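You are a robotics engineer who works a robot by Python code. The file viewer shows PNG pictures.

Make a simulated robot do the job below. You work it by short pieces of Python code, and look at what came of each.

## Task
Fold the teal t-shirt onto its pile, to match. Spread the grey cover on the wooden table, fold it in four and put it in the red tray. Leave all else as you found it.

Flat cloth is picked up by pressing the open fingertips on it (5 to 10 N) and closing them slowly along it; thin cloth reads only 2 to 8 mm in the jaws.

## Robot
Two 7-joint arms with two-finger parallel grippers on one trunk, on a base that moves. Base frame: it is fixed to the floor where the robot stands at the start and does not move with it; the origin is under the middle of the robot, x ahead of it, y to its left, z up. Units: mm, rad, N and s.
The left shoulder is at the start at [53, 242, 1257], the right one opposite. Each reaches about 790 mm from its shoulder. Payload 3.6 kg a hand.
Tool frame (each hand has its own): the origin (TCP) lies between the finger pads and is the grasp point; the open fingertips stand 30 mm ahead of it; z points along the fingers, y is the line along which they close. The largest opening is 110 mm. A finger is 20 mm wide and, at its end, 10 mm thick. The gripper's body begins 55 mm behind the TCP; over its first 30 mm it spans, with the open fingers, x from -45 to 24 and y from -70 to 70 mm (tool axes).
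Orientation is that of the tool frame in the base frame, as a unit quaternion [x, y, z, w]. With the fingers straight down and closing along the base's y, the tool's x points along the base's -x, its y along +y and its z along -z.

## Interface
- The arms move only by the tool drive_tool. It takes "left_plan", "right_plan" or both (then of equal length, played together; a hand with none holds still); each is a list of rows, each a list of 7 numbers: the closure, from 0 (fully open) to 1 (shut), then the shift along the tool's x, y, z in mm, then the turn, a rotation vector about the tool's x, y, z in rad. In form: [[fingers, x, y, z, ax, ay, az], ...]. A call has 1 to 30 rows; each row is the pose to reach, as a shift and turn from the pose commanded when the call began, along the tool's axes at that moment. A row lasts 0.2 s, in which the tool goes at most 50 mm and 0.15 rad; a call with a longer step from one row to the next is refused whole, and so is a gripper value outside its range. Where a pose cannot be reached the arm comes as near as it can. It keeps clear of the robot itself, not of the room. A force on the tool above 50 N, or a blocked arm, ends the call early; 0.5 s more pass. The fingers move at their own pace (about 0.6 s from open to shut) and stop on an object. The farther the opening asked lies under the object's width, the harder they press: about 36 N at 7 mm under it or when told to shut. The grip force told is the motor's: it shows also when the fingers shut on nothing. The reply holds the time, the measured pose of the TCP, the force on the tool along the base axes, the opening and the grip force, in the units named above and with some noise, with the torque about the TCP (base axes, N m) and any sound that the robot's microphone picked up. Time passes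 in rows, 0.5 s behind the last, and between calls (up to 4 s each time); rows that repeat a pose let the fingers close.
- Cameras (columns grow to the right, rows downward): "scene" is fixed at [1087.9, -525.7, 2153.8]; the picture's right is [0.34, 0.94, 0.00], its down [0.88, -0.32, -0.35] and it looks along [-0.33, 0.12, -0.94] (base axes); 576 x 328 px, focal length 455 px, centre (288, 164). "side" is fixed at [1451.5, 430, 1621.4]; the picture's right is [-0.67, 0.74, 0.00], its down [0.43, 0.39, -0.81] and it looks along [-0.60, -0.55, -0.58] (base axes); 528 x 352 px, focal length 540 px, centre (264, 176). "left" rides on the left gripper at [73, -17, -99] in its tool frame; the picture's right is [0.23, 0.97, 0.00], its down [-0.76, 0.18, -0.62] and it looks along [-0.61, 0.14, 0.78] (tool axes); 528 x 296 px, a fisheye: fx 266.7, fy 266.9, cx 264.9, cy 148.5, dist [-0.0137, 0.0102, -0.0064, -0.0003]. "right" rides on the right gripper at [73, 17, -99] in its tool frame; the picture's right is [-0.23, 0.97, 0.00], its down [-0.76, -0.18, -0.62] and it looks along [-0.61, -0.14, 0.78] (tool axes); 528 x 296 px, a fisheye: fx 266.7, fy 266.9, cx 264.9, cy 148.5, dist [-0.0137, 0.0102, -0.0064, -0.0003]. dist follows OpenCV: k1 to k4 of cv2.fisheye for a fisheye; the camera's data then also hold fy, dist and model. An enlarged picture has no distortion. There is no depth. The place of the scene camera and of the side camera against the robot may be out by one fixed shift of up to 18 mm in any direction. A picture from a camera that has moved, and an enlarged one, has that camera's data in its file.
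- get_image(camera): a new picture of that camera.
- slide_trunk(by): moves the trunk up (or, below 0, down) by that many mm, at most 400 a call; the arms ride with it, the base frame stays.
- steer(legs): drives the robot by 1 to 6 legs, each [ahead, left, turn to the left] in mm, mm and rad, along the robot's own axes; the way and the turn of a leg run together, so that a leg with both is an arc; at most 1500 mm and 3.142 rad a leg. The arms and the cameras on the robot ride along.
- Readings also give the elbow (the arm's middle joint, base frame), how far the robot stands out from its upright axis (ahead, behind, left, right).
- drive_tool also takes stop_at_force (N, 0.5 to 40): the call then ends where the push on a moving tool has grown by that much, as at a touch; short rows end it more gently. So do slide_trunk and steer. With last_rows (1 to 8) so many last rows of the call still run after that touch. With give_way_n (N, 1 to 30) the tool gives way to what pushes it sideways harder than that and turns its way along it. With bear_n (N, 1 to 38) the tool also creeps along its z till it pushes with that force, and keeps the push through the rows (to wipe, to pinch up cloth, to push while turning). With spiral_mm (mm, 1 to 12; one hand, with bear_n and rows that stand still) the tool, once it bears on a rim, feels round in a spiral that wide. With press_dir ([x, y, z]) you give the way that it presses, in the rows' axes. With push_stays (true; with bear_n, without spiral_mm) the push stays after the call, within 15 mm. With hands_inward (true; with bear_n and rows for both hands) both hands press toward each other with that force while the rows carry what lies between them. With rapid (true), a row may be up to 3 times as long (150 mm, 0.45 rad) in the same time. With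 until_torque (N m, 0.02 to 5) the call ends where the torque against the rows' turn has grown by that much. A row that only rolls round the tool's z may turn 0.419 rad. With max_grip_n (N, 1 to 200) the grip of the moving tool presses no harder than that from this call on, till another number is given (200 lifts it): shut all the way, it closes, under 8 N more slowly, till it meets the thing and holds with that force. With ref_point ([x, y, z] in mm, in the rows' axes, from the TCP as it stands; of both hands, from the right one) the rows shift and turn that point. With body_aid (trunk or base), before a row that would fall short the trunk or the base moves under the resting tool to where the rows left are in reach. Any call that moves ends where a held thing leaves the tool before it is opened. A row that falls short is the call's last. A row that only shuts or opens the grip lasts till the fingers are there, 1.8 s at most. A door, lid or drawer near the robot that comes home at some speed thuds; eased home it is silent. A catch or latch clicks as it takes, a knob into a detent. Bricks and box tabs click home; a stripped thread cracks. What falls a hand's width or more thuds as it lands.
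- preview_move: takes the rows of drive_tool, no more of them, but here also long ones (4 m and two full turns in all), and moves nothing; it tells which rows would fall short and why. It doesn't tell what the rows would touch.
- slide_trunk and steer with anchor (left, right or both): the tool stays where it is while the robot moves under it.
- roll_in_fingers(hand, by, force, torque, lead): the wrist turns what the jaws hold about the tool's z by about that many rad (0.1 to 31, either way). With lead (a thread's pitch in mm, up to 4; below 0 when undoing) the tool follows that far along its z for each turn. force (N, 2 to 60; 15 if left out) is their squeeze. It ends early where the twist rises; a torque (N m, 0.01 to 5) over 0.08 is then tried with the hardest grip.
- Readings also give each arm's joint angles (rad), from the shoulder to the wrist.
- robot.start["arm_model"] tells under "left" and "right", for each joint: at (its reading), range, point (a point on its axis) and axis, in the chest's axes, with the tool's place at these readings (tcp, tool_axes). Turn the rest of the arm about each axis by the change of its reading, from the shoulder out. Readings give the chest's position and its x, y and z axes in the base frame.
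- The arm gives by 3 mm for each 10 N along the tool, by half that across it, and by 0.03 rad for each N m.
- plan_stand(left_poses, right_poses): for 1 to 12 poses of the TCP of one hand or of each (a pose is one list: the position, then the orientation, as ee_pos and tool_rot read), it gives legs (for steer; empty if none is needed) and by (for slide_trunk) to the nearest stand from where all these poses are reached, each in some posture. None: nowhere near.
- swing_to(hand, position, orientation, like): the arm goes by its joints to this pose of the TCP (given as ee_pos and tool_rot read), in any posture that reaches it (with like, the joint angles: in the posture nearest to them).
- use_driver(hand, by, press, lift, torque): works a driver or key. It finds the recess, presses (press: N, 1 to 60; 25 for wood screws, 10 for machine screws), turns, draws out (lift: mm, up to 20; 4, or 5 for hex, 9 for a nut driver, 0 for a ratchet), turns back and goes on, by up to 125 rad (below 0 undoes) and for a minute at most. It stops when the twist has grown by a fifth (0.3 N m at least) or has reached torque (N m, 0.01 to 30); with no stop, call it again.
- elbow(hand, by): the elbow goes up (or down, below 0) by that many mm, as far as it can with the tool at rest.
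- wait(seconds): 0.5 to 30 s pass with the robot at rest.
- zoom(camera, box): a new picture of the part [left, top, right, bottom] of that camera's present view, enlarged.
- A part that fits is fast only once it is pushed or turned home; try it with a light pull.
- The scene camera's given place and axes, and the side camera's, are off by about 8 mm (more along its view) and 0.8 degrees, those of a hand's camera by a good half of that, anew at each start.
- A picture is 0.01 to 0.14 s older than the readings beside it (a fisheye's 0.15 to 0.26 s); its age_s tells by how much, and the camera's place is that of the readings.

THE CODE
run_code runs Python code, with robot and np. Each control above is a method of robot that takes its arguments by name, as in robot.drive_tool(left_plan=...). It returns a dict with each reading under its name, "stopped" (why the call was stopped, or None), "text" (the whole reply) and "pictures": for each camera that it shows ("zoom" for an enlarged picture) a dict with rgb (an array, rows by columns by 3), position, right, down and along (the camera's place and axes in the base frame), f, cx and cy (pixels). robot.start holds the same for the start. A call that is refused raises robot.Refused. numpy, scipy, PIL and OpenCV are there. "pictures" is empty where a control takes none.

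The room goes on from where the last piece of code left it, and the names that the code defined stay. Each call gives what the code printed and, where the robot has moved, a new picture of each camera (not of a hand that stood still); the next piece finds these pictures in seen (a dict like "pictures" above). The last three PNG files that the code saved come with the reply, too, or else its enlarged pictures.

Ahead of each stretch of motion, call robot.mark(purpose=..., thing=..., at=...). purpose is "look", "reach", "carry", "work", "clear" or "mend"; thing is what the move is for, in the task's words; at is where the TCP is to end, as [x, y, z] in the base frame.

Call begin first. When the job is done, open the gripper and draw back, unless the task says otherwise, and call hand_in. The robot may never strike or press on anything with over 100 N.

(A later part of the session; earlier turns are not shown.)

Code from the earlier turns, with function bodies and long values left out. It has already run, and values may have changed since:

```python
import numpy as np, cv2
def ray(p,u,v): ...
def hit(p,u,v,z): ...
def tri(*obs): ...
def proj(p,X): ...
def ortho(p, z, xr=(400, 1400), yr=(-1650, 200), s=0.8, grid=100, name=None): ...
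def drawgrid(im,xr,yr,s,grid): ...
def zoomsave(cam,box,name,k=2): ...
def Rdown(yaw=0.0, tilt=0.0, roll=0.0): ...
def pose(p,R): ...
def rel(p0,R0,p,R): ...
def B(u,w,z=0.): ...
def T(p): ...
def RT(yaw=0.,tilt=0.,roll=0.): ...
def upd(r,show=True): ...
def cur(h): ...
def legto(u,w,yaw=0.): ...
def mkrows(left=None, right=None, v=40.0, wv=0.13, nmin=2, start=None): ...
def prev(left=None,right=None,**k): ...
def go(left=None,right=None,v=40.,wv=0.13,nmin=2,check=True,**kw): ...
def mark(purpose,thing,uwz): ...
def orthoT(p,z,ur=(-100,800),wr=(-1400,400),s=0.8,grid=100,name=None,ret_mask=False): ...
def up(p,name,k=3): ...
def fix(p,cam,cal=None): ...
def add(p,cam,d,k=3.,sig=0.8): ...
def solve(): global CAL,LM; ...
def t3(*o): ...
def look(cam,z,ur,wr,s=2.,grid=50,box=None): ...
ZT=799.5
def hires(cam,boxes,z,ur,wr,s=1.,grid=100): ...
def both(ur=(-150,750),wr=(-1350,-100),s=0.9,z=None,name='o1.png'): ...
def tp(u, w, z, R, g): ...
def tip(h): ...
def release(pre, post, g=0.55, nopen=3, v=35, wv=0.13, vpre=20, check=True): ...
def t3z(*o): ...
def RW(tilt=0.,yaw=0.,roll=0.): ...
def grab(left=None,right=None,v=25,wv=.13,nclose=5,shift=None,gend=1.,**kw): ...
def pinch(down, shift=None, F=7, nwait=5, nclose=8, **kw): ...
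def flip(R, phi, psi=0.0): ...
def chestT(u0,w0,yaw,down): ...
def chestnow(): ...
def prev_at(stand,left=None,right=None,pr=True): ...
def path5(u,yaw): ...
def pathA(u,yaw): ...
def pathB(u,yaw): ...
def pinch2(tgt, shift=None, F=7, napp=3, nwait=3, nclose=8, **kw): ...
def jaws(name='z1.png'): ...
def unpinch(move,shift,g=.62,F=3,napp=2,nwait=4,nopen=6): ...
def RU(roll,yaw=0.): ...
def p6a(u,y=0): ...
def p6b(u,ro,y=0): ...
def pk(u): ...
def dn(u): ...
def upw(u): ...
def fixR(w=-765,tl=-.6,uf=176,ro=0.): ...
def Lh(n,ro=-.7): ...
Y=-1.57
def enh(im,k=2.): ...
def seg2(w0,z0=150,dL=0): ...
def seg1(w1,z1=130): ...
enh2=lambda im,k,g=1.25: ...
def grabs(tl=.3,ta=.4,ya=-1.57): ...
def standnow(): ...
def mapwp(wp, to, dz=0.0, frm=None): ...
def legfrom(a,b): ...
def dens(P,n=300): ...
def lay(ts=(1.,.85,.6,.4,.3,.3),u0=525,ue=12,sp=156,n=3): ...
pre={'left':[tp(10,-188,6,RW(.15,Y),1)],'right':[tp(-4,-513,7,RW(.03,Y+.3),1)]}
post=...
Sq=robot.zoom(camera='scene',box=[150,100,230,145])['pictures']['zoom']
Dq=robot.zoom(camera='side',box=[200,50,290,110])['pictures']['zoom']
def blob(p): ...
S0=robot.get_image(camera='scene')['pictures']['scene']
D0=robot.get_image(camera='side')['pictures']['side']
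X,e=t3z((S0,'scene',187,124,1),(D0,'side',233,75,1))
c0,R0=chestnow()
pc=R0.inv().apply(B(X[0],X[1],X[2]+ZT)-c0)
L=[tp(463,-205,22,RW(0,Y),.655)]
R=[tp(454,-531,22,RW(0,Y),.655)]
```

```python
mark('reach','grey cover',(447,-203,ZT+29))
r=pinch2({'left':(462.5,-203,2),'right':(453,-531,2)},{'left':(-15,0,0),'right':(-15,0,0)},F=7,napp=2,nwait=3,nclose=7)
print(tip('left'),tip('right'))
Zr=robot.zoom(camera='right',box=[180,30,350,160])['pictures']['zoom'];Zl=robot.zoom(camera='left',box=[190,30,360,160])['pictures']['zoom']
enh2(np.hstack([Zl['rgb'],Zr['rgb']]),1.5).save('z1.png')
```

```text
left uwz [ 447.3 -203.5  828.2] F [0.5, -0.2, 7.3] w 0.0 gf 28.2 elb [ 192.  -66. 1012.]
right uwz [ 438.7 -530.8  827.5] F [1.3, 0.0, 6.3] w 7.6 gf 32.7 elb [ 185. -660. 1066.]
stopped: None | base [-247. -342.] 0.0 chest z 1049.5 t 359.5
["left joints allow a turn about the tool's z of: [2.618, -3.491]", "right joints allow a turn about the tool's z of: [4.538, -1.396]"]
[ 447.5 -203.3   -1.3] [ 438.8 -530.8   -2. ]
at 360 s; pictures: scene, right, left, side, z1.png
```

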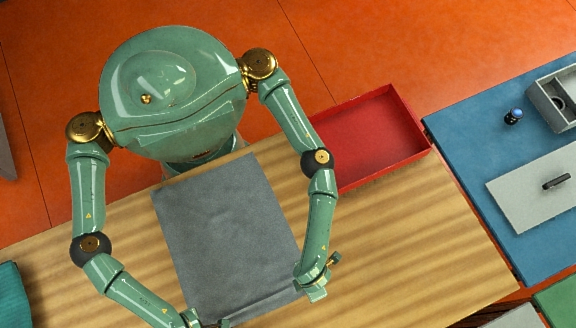

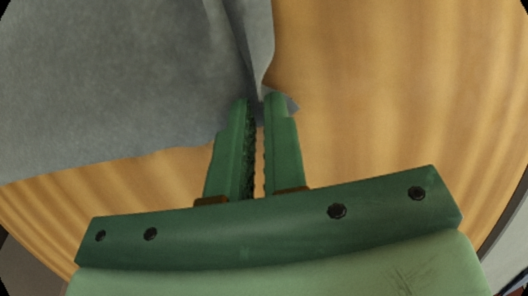

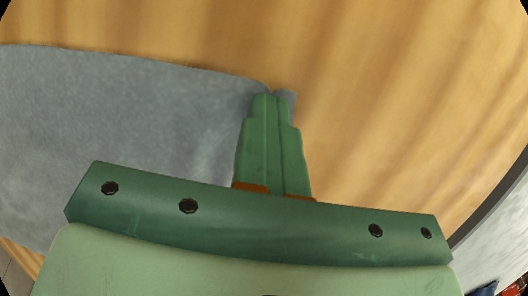

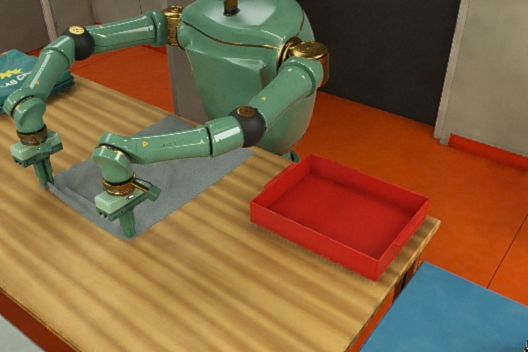

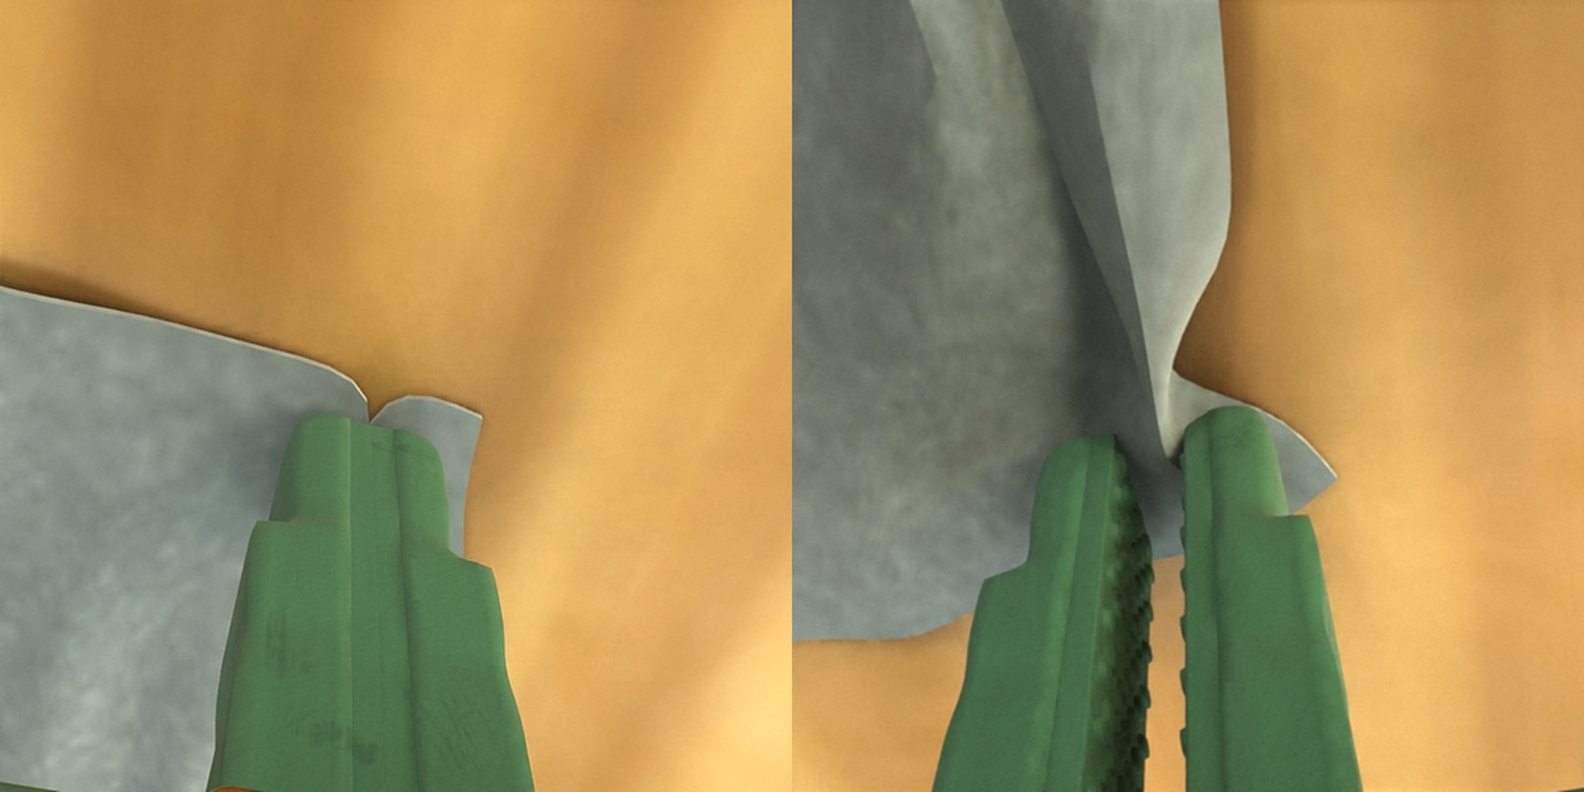

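```python
mark('work','grey cover',(425,-203,ZT+60))
r=go([tp(428,-204,26,RW(0,Y),1)],[tp(420,-530,26,RW(0,Y),1)],v=14)
print(tip('left'),tip('right'))
Zr=robot.zoom(camera='right',box=[150,10,380,170])['pictures']['zoom'];Zl=robot.zoom(camera='left',box=[160,10,390,170])['pictures']['zoom']
enh2(np.hstack([Zl['rgb'],Zr['rgb']]),1.5).save('z1.png')
Dq=robot.zoom(camera='side',box=[20,140,180,260])['pictures']['zoom'];enh2(Dq['rgb'],2.4).save('z3.png')
```

```text
left uwz [ 428.7 -203.7  852.2] F [0.0, -0.2, 0.0] w 0.0 gf 28.6 elb [ 190.  -43. 1023.]
right uwz [ 419.4 -529.7  851.6] F [0.0, -0.2, -0.2] w 7.6 gf 32.1 elb [ 176. -680. 1085.]
stopped: None | base [-247. -342.] 0.0 chest z 1049.3 t 361.4
["left joints allow a turn about the tool's z of: [2.967, -3.665]", "right joints allow a turn about the tool's z of: [4.538, -1.571]"]
[ 428.4 -203.7   22.7] [ 419.4 -529.8   22.1]
at 361 s; pictures: scene, right, left, side, z1.png, z3.png
```

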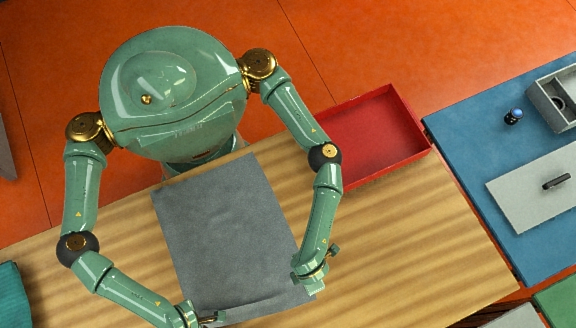

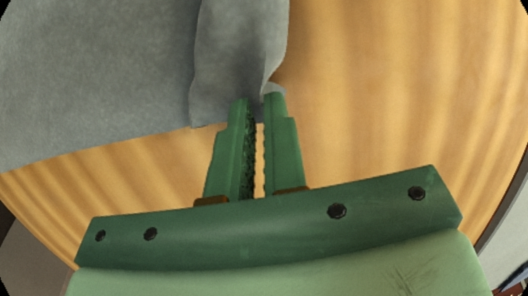

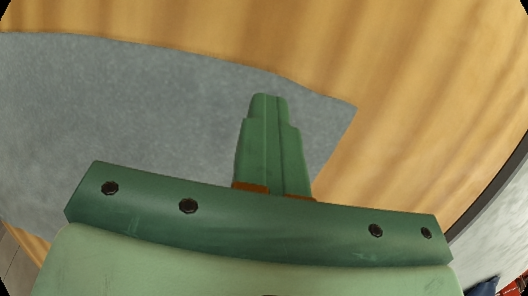

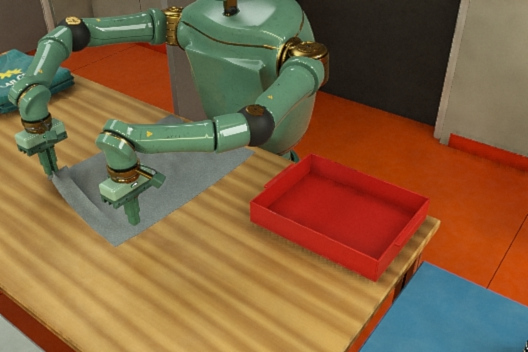

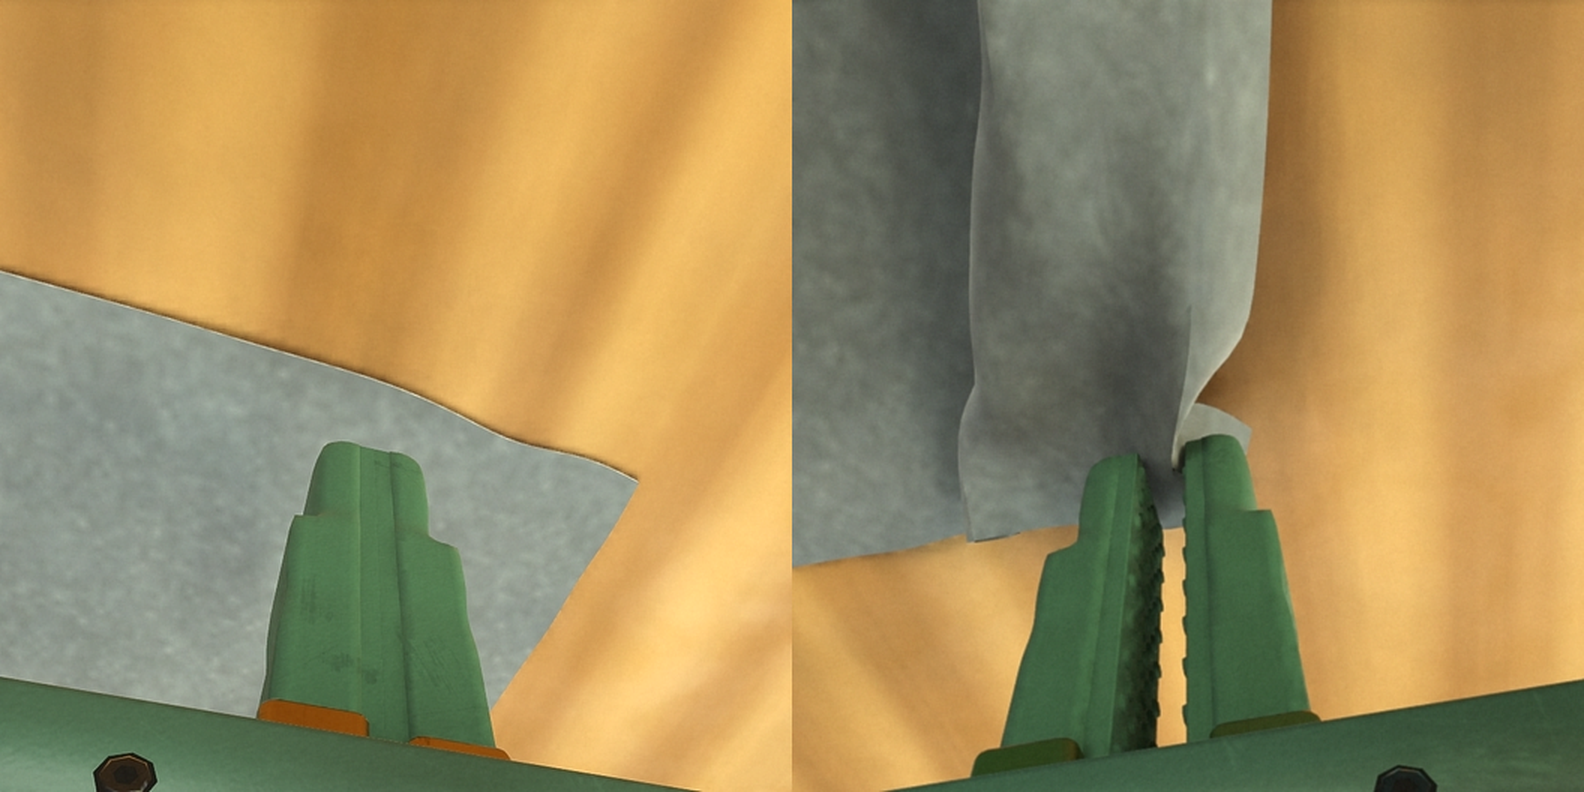

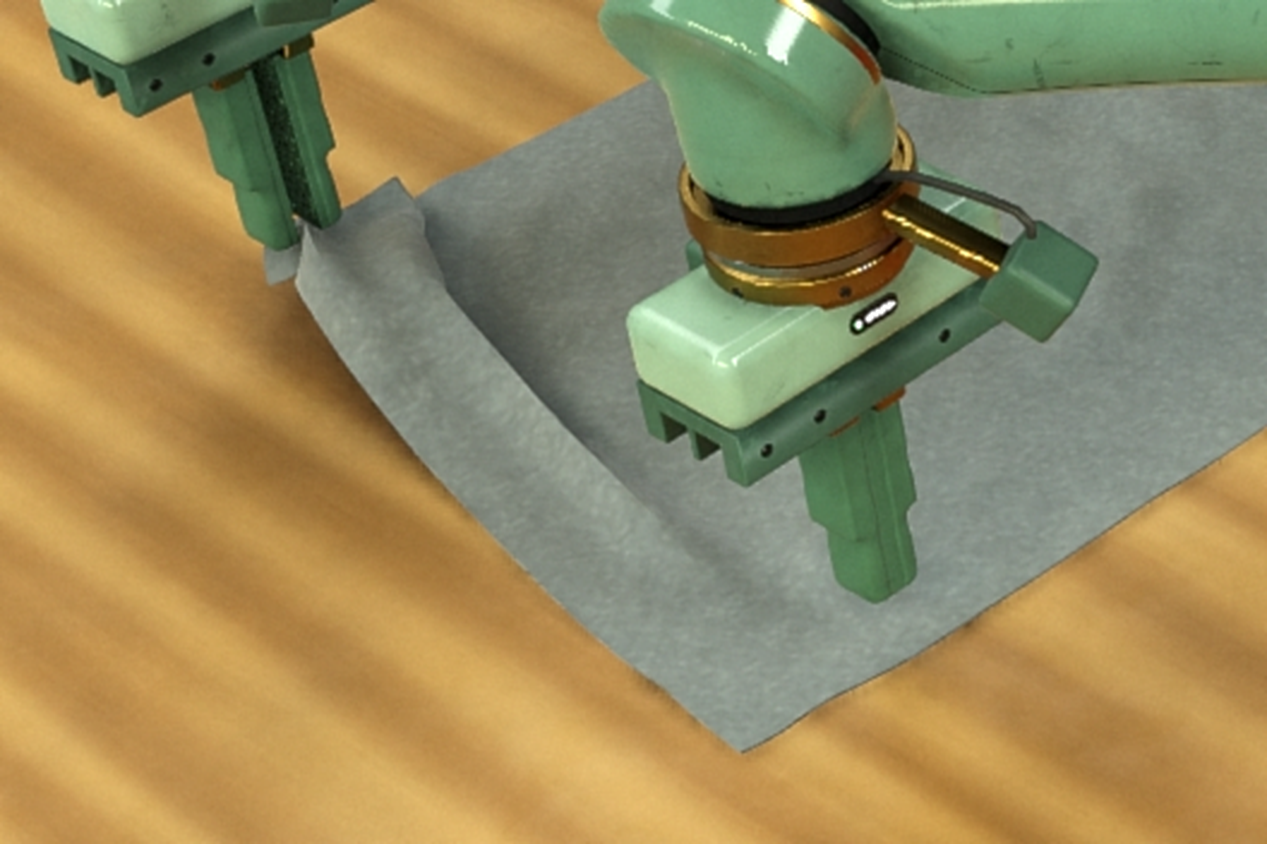

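```python
mark('mend','grey cover',(457,-204,ZT+45))
r=go(left=[tp(456,-204,16,RW(0,Y),.57)],v=14,nmin=4)
Zl=robot.zoom(camera='left',box=[150,0,390,170])['pictures']['zoom']
a=orthoT(fix(Zl,'left'),ZT-1,(400,520),(-270,-150),6,10);enh2(a,1.2).save('o1.png');print(tip('left'))
```

```text
left uwz [ 455.3 -204.2  845.4] F [-0.2, -0.2, 0.1] w 47.2 gf 0.0 elb [ 194.  -77. 1023.]
right uwz [ 419.3 -529.4  852. ] F [-0.1, -0.2, -0.1] w 7.6 gf 31.9 elb [ 176. -681. 1086.]
stopped: None | base [-247. -342.] 0.0 chest z 1049.3 t 362.7
["left joints allow a turn about the tool's z of: [2.618, -3.491]"]
[ 455.4 -204.2   15.9]
at 363 s; pictures: scene, left, side, o1.png
```

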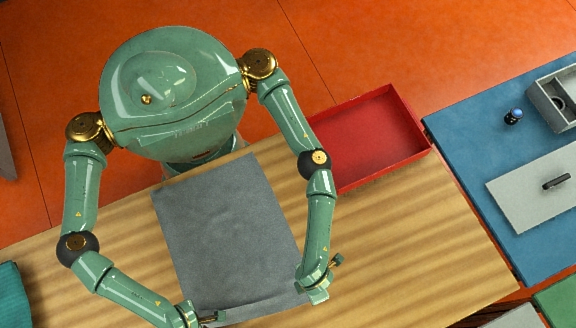

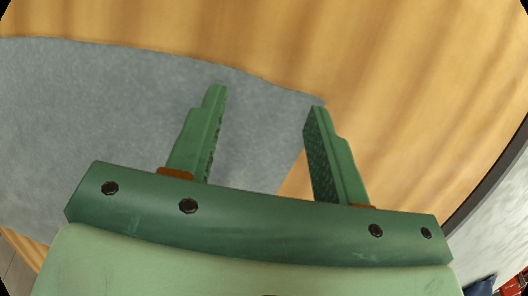

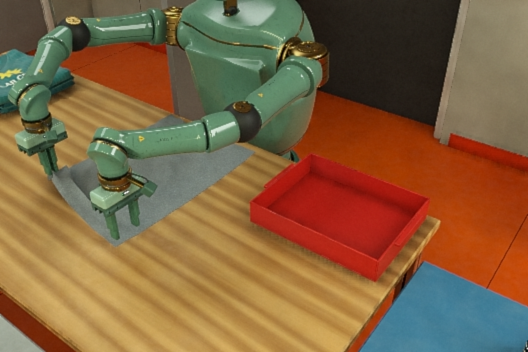

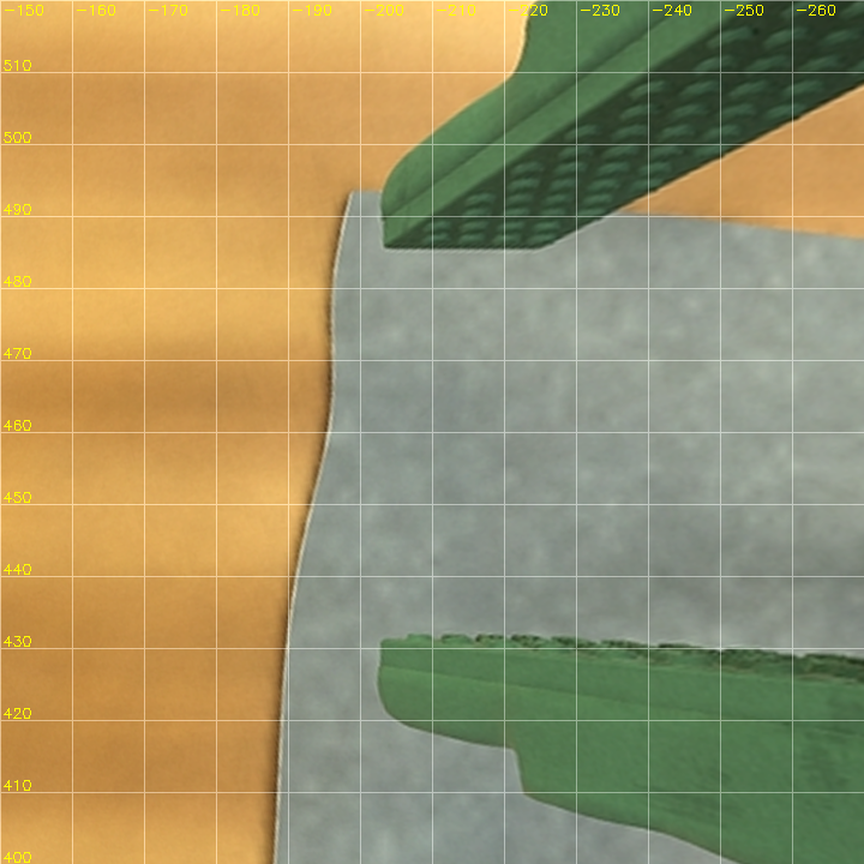

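```python
mark('mend','grey cover',(443,-211,ZT+29))
r=pinch2({'left':(462,-211,2)},{'left':(-19,0,0)},F=7,napp=2,nwait=3,nclose=11)
print(tip('left'))
Zl=robot.zoom(camera='left',box=[190,30,360,160])['pictures']['zoom'];enh2(Zl['rgb'],1.5).save('z1.png')
Dq=robot.zoom(camera='side',box=[20,140,180,260])['pictures']['zoom'];enh2(Dq['rgb'],2.).save('z3.png')
```

```text
left uwz [ 443.5 -211.4  828.1] F [2.1, 0.3, 7.8] w 2.7 gf 8.4 elb [ 192.  -66. 1010.]
right uwz [ 418.9 -529.8  852.1] F [-0.2, 0.0, -0.1] w 7.6 gf 31.7 elb [ 176. -681. 1086.]
stopped: None | base [-247. -342.] 0.0 chest z 1049.5 t 366.3
["left joints allow a turn about the tool's z of: [2.793, -3.491]"]
[ 443.7 -211.5   -1.4]
at 366 s; pictures: scene, left, side, z1.png, z3.png
```

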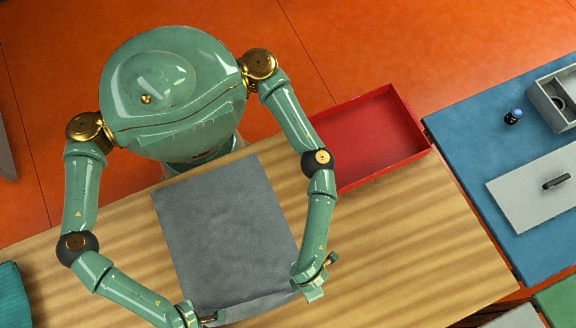

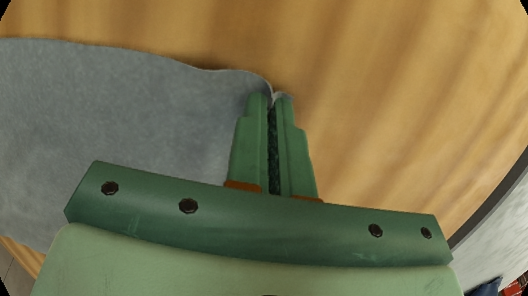

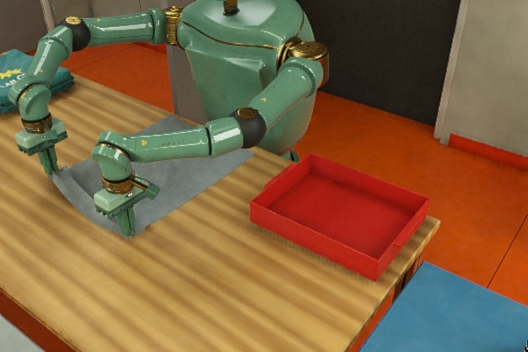

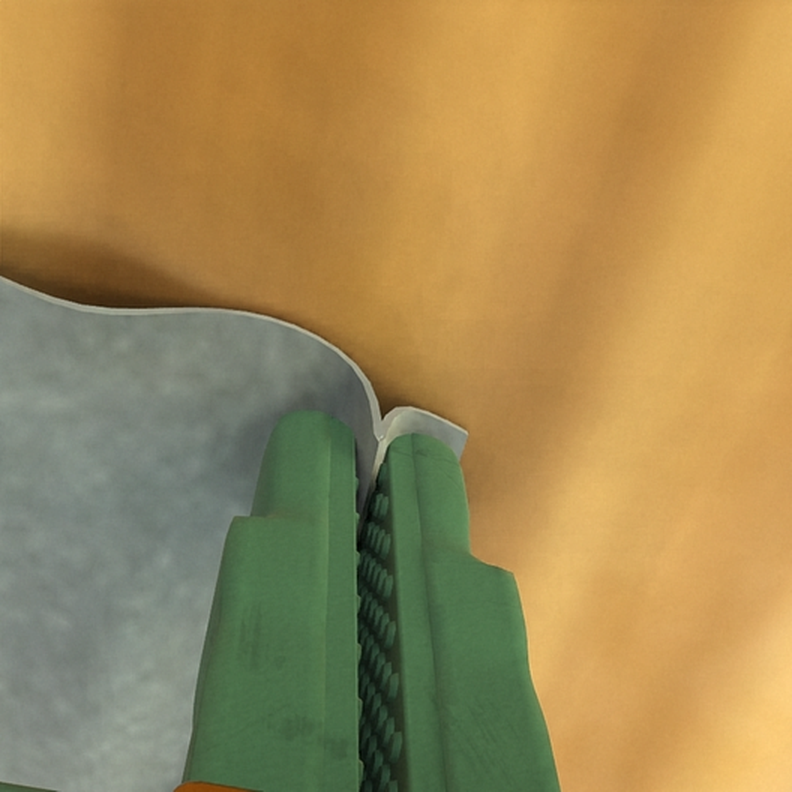

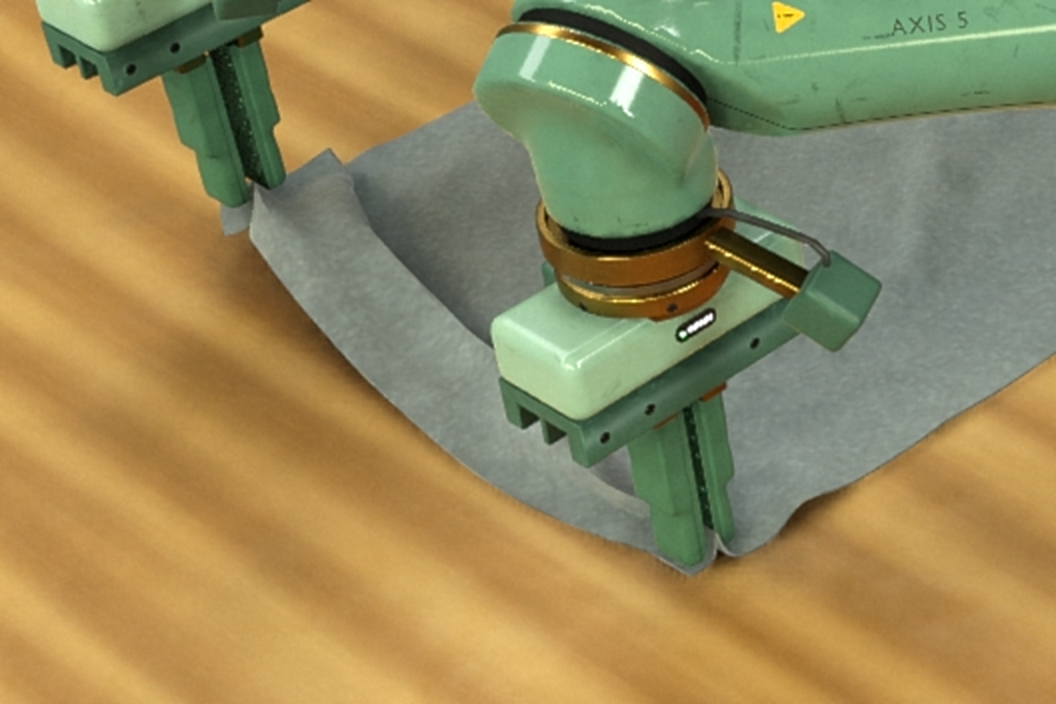

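```python
L=[tp(405,-210,45,RW(0,Y),1),tp(322,-208,122,RW(0,Y),1),tp(248,-207,186,RW(.1,Y),1)]
R=[tp(392,-529,52,RW(0,Y),1),tp(316,-527,122,RW(0,Y),1),tp(244,-526,184,RW(.1,Y),1)]
if prev(L,R,v=30):
    mark('work','grey cover',(245,-207,ZT+216))
    r=go(L,R,v=30)
    upd(robot.slide_trunk(by=190,anchor='both'))
    print(tip('left'),tip('right'))
    Dq=robot.zoom(camera='side',box=[30,40,290,220])['pictures']['zoom'];enh2(Dq['rgb'],2.4).save('z3.png')
    i1,_=look('scene',ZT-1,(-60,330),(-600,-130),2.5,50,box=[130,130,320,280]);enh2(i1,1).save('o1.png')
```

```text
11 rows: every row is in reach
left uwz [ 254.5 -206.3 1004.5] F [-0.1, -0.3, -0.1] w 2.7 gf 7.6 elb [ 137.   58. 1133.]
right uwz [ 251.7 -525.4 1005.7] F [-0.4, -0.4, -0.2] w 0.0 gf 0.0 elb [  91. -775. 1177.]
stopped: stopped in row 11 (right hand): the held thing left the tool; the commanded pose is now the measured one | base [-247. -342.] 0.0 chest z 1049.6 t 368.7
["left joints allow a turn about the tool's z of: [4.014, -3.316]", "right joints allow a turn about the tool's z of: [4.538, -1.92]"]
left uwz [ 254.9 -206.3 1002.9] F [-0.3, -0.3, 0.0] w 2.7 gf 7.9 elb [  90.   42. 1197.]
right uwz [ 252.  -525.4 1004.2] F [-0.2, -0.2, 0.0] w 0.0 gf 0.1 elb [  75. -750. 1277.]
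stopped: None | base [-247. -342.] 0.0 chest z 1238.7 t 372.1
[ 257.4 -206.3  173.5] [ 254.4 -525.5  174.8]
at 372 s; pictures: scene, right, left, side, z3.png, o1.png
```

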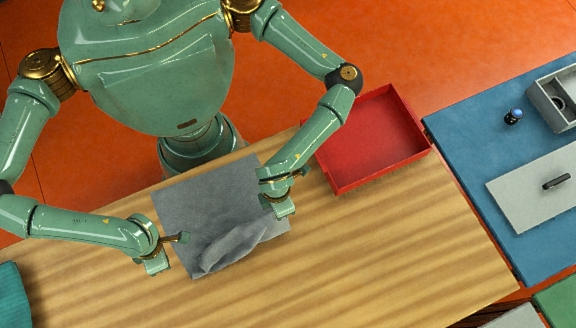

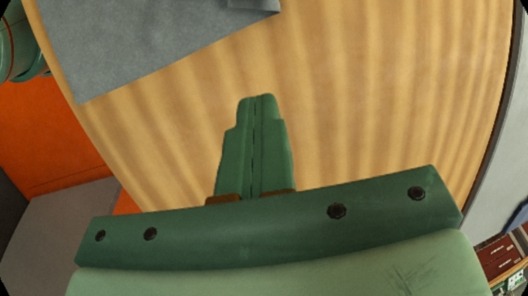

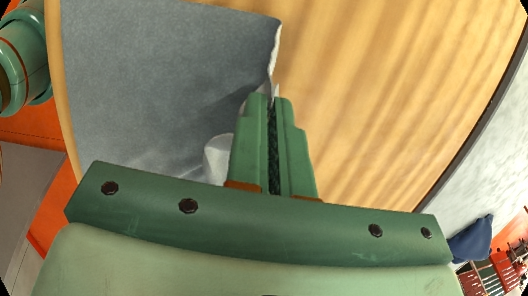

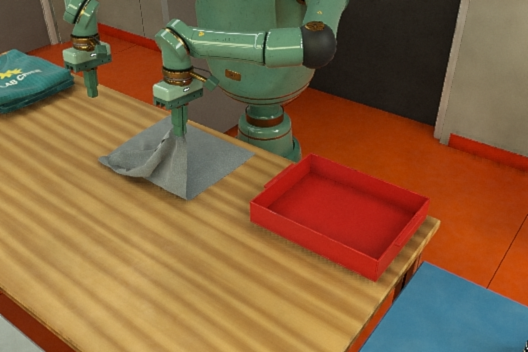

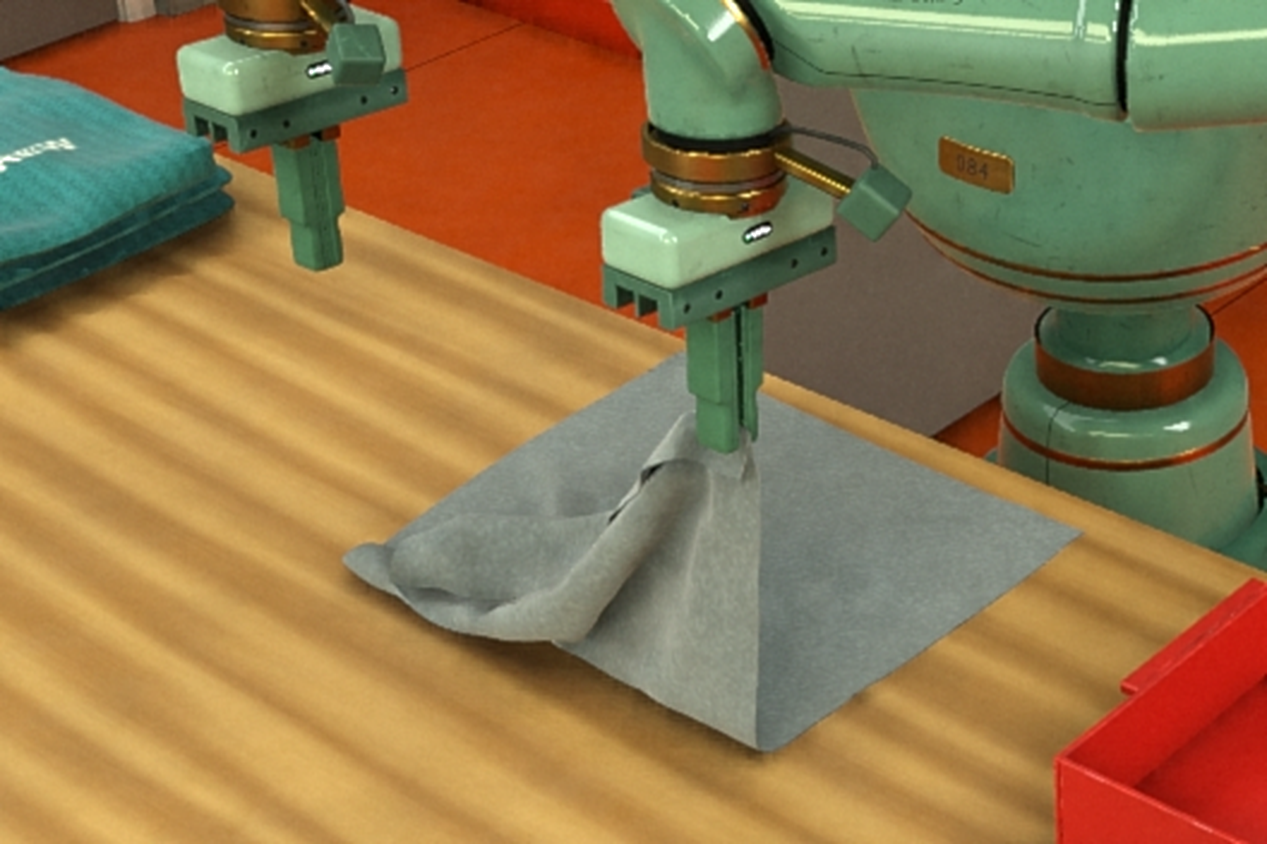

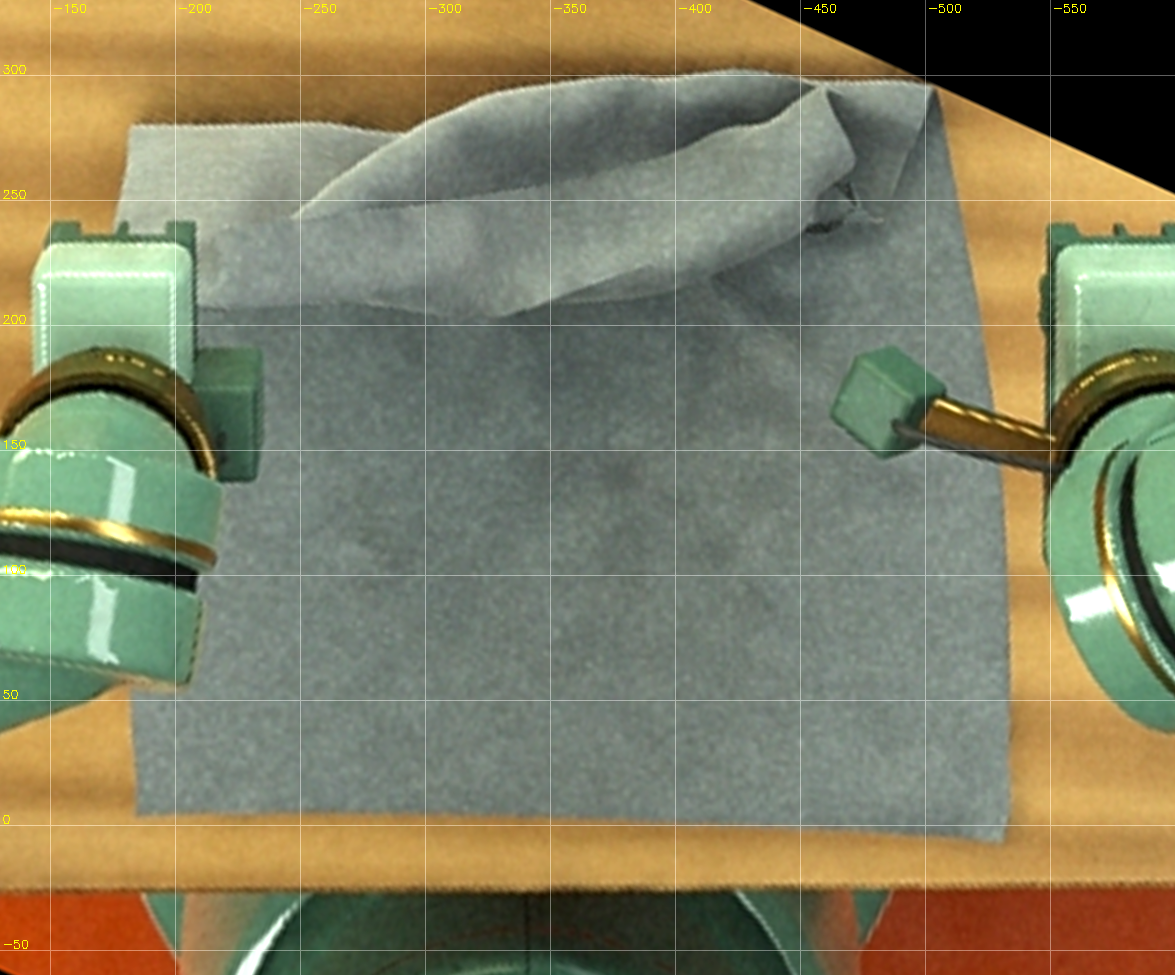

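```python
Zr=robot.zoom(camera='right',box=[150,0,380,60])['pictures']['zoom'];enh2(Zr['rgb'],2.2).save('z1.png')
Sq=robot.zoom(camera='scene',box=[175,215,285,290])['pictures']['zoom'];enh2(Sq['rgb'],2.4).save('z2.png')
Dq=robot.zoom(camera='side',box=[92,125,192,195])['pictures']['zoom'];enh2(Dq['rgb'],2.4).save('z3.png')
```

```text
at 372 s; pictures: z1.png, z2.png, z3.png
```

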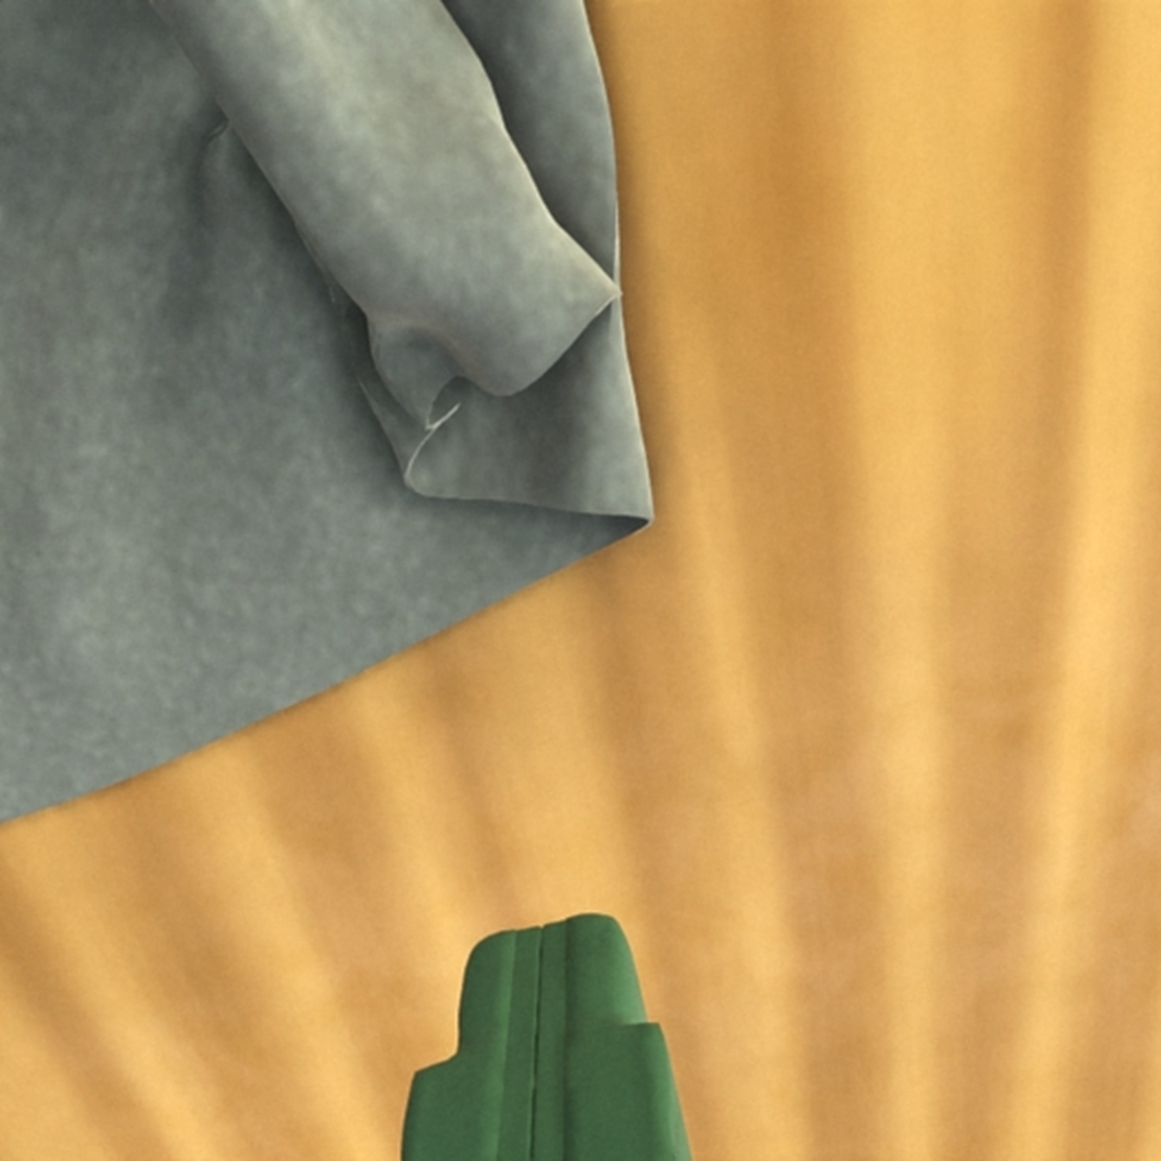

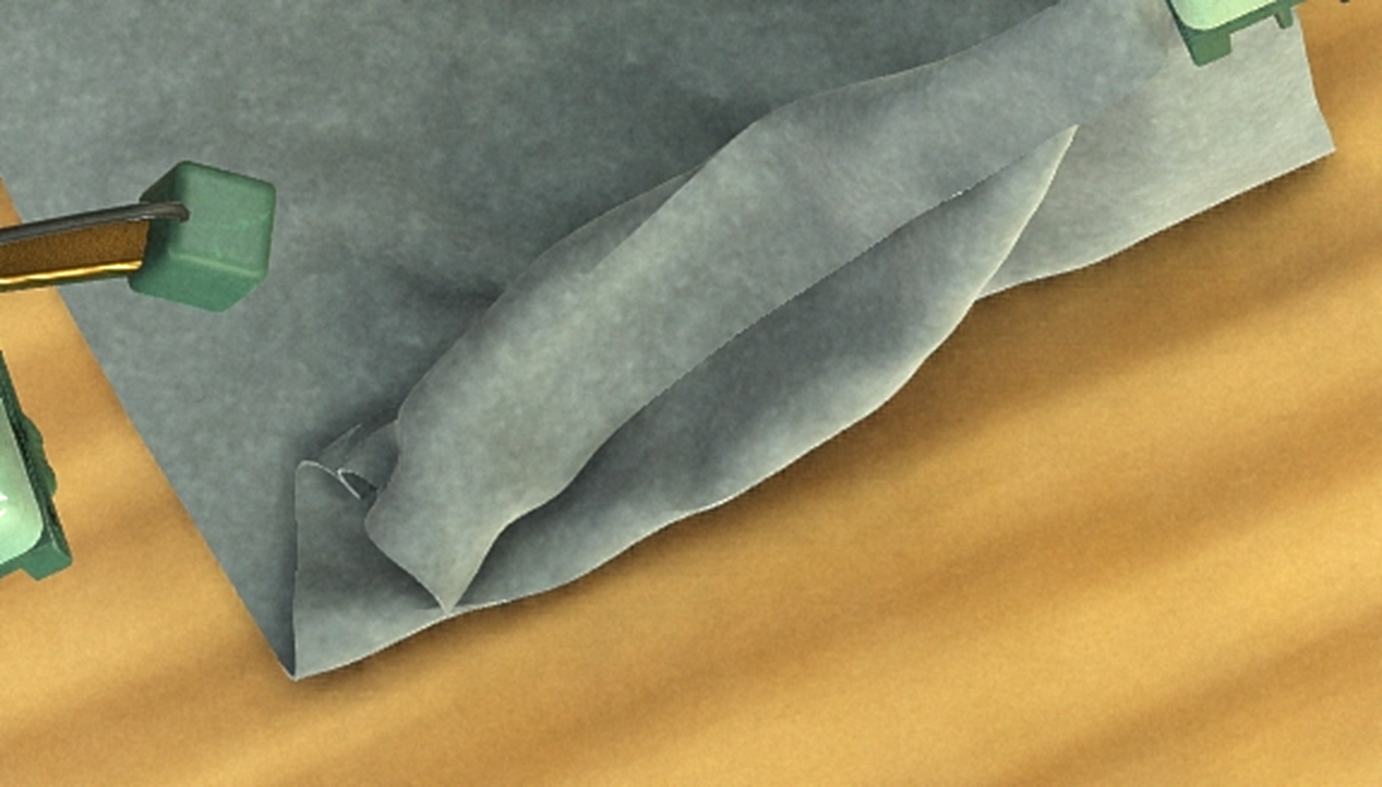

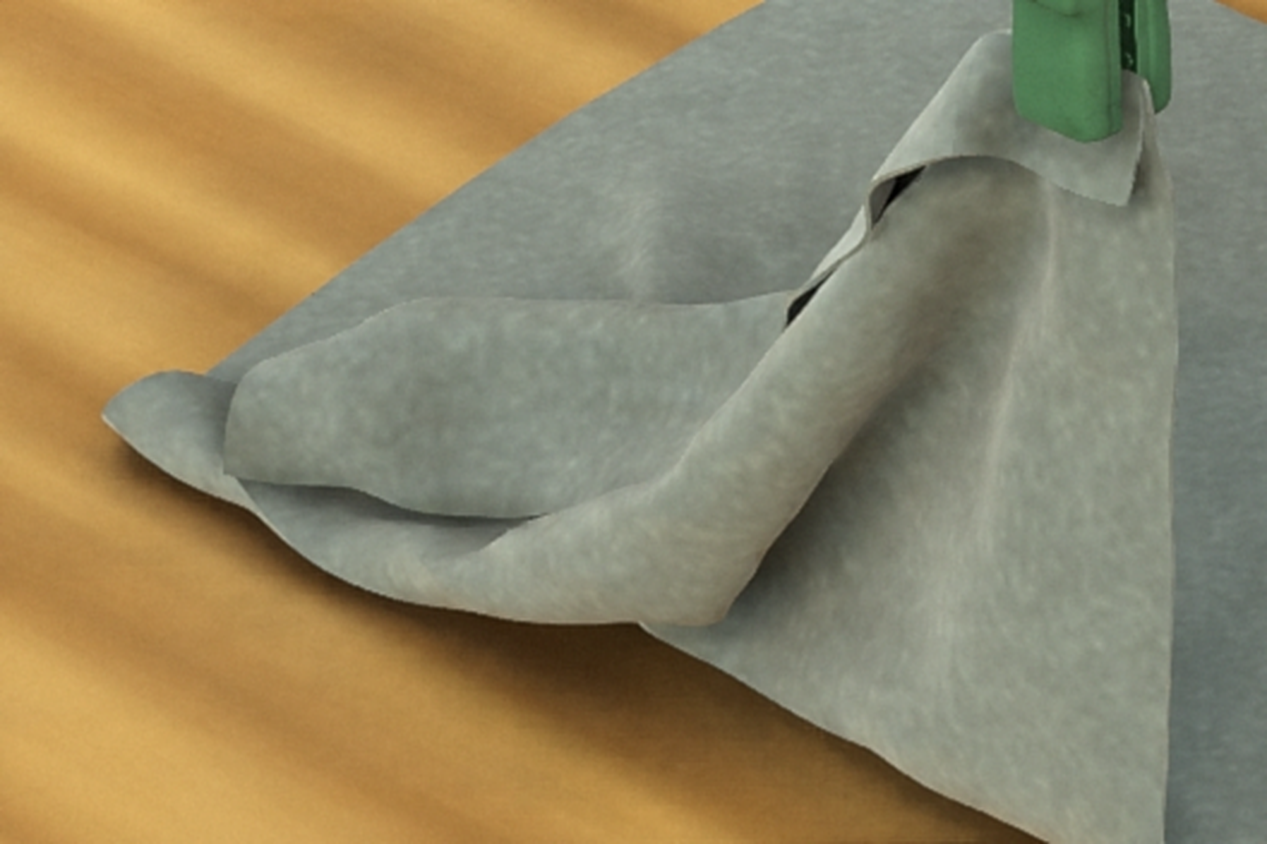

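```python
print('corner',t3z((Zr,'right',618,293,2.2),(Sq,'scene',447,608,2.4),(Dq,'side',225,475,2.4)))
print('side edge bulge',t3z((Zr,'right',515,393,2.2),(Sq,'scene',368,530,2.4)))
print('far edge kink',t3z((Zr,'right',552,218,2.2),(Sq,'scene',505,527,2.4),(Dq,'side',355,488,2.4)))
print('lower fold end',t3z((Zr,'right',652,519,2.2),(Sq,'scene',294,680,2.4),(Dq,'side',102,418,2.4)))
print('lower fold2',t3z((Zr,'right',408,483,2.2),(Sq,'scene',300,462,2.4)))
print('neck',t3z((Zr,'right',458,378,2.2),(Sq,'scene',380,492,2.4)))
enh2(orthoT(fix(Zr,'right'),ZT+20,(220,330),(-520,-400),7,10),1).save('o1.png')
```

```text
corner (array([ 298., -459.,    9.]), [1.4, 1.5, 0.2])
side edge bulge (array([ 272., -470.,   23.]), [1.4, 1.4])
far edge kink (array([ 284., -439.,    4.]), [7.2, 3.8, 3.8])
lower fold end (array([ 298., -503.,    6.]), [0.9, 0.6, 0.3])
lower fold2 (array([ 244., -481.,   12.]), [1.3, 1.3])
neck (array([ 261., -465.,    8.]), [1.7, 1.7])
at 372 s; pictures: o1.png
```

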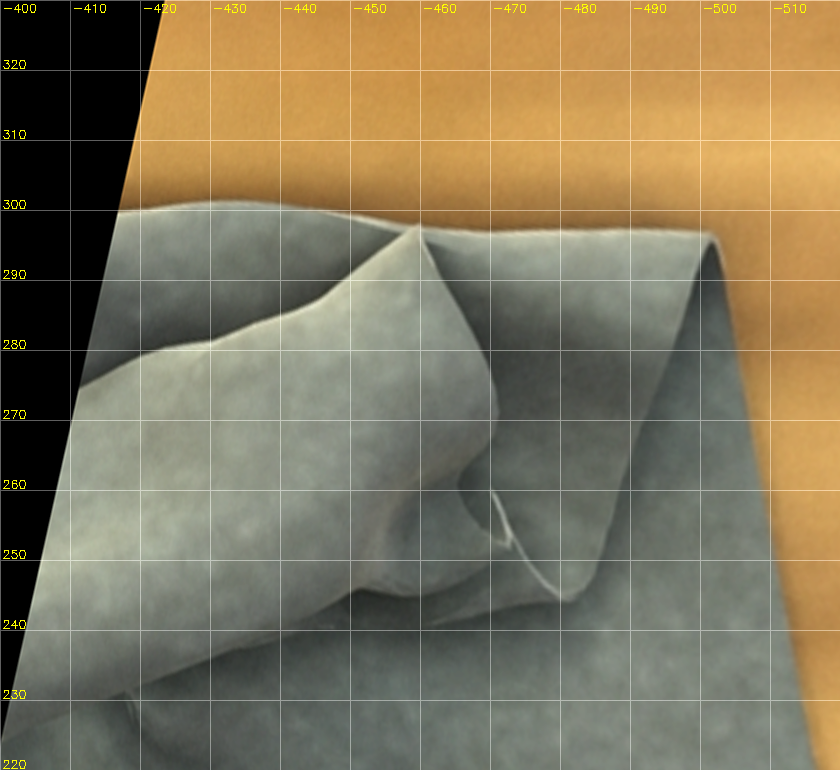

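```python
Z=-3.14
W=[tp(270,-520,110,RW(0,-2.5,.4),.73),tp(278,-480,44,RW(0,Z,.7),.73),tp(278,-468,21,RW(0,Z,.7),.73)]
fold=[tp(278,-447,18,RW(0,Z,.7),.73),tp(275,-490,120,RW(0,-2.4,.7),1),tp(250,-505,200,RW(0,-1.57,.7),1),tp(120,-510,115,RW(0,-.7,.7),1),tp(13,-511,12,RW(0,0,.7),1)]
prev(right=W+fold,v=40)
if prev(right=W,v=30):
    mark('mend','grey cover',(278,-487,ZT+44))
    r=go(right=W,v=30)
    print(tip('right'))
    Zr=robot.zoom(camera='right',box=[170,10,370,160])['pictures']['zoom'];enh2(Zr['rgb'],2).save('z1.png')
    Dq=robot.zoom(camera='side',box=[80,125,160,185])['pictures']['zoom'];enh2(Dq['rgb'],2.).save('z3.png')
```

```text
47 rows: every row is in reach
18 rows: every row is in reach
left uwz [ 255.  -206.5 1003.9] F [-0.2, -0.1, 0.1] w 2.7 gf 7.9 elb [  90.   42. 1197.]
right uwz [ 279.2 -488.6  844.7] F [-0.3, -0.3, 0.0] w 29.0 gf 0.0 elb [  49. -744. 1108.]
stopped: None | base [-247. -342.] 0.0 chest z 1238.6 t 376.2
["right joints allow a turn about the tool's z of: [3.142, -2.967]"]
[ 279.3 -469.2   22.3]
at 376 s; pictures: scene, right, side, z1.png, z3.png
```

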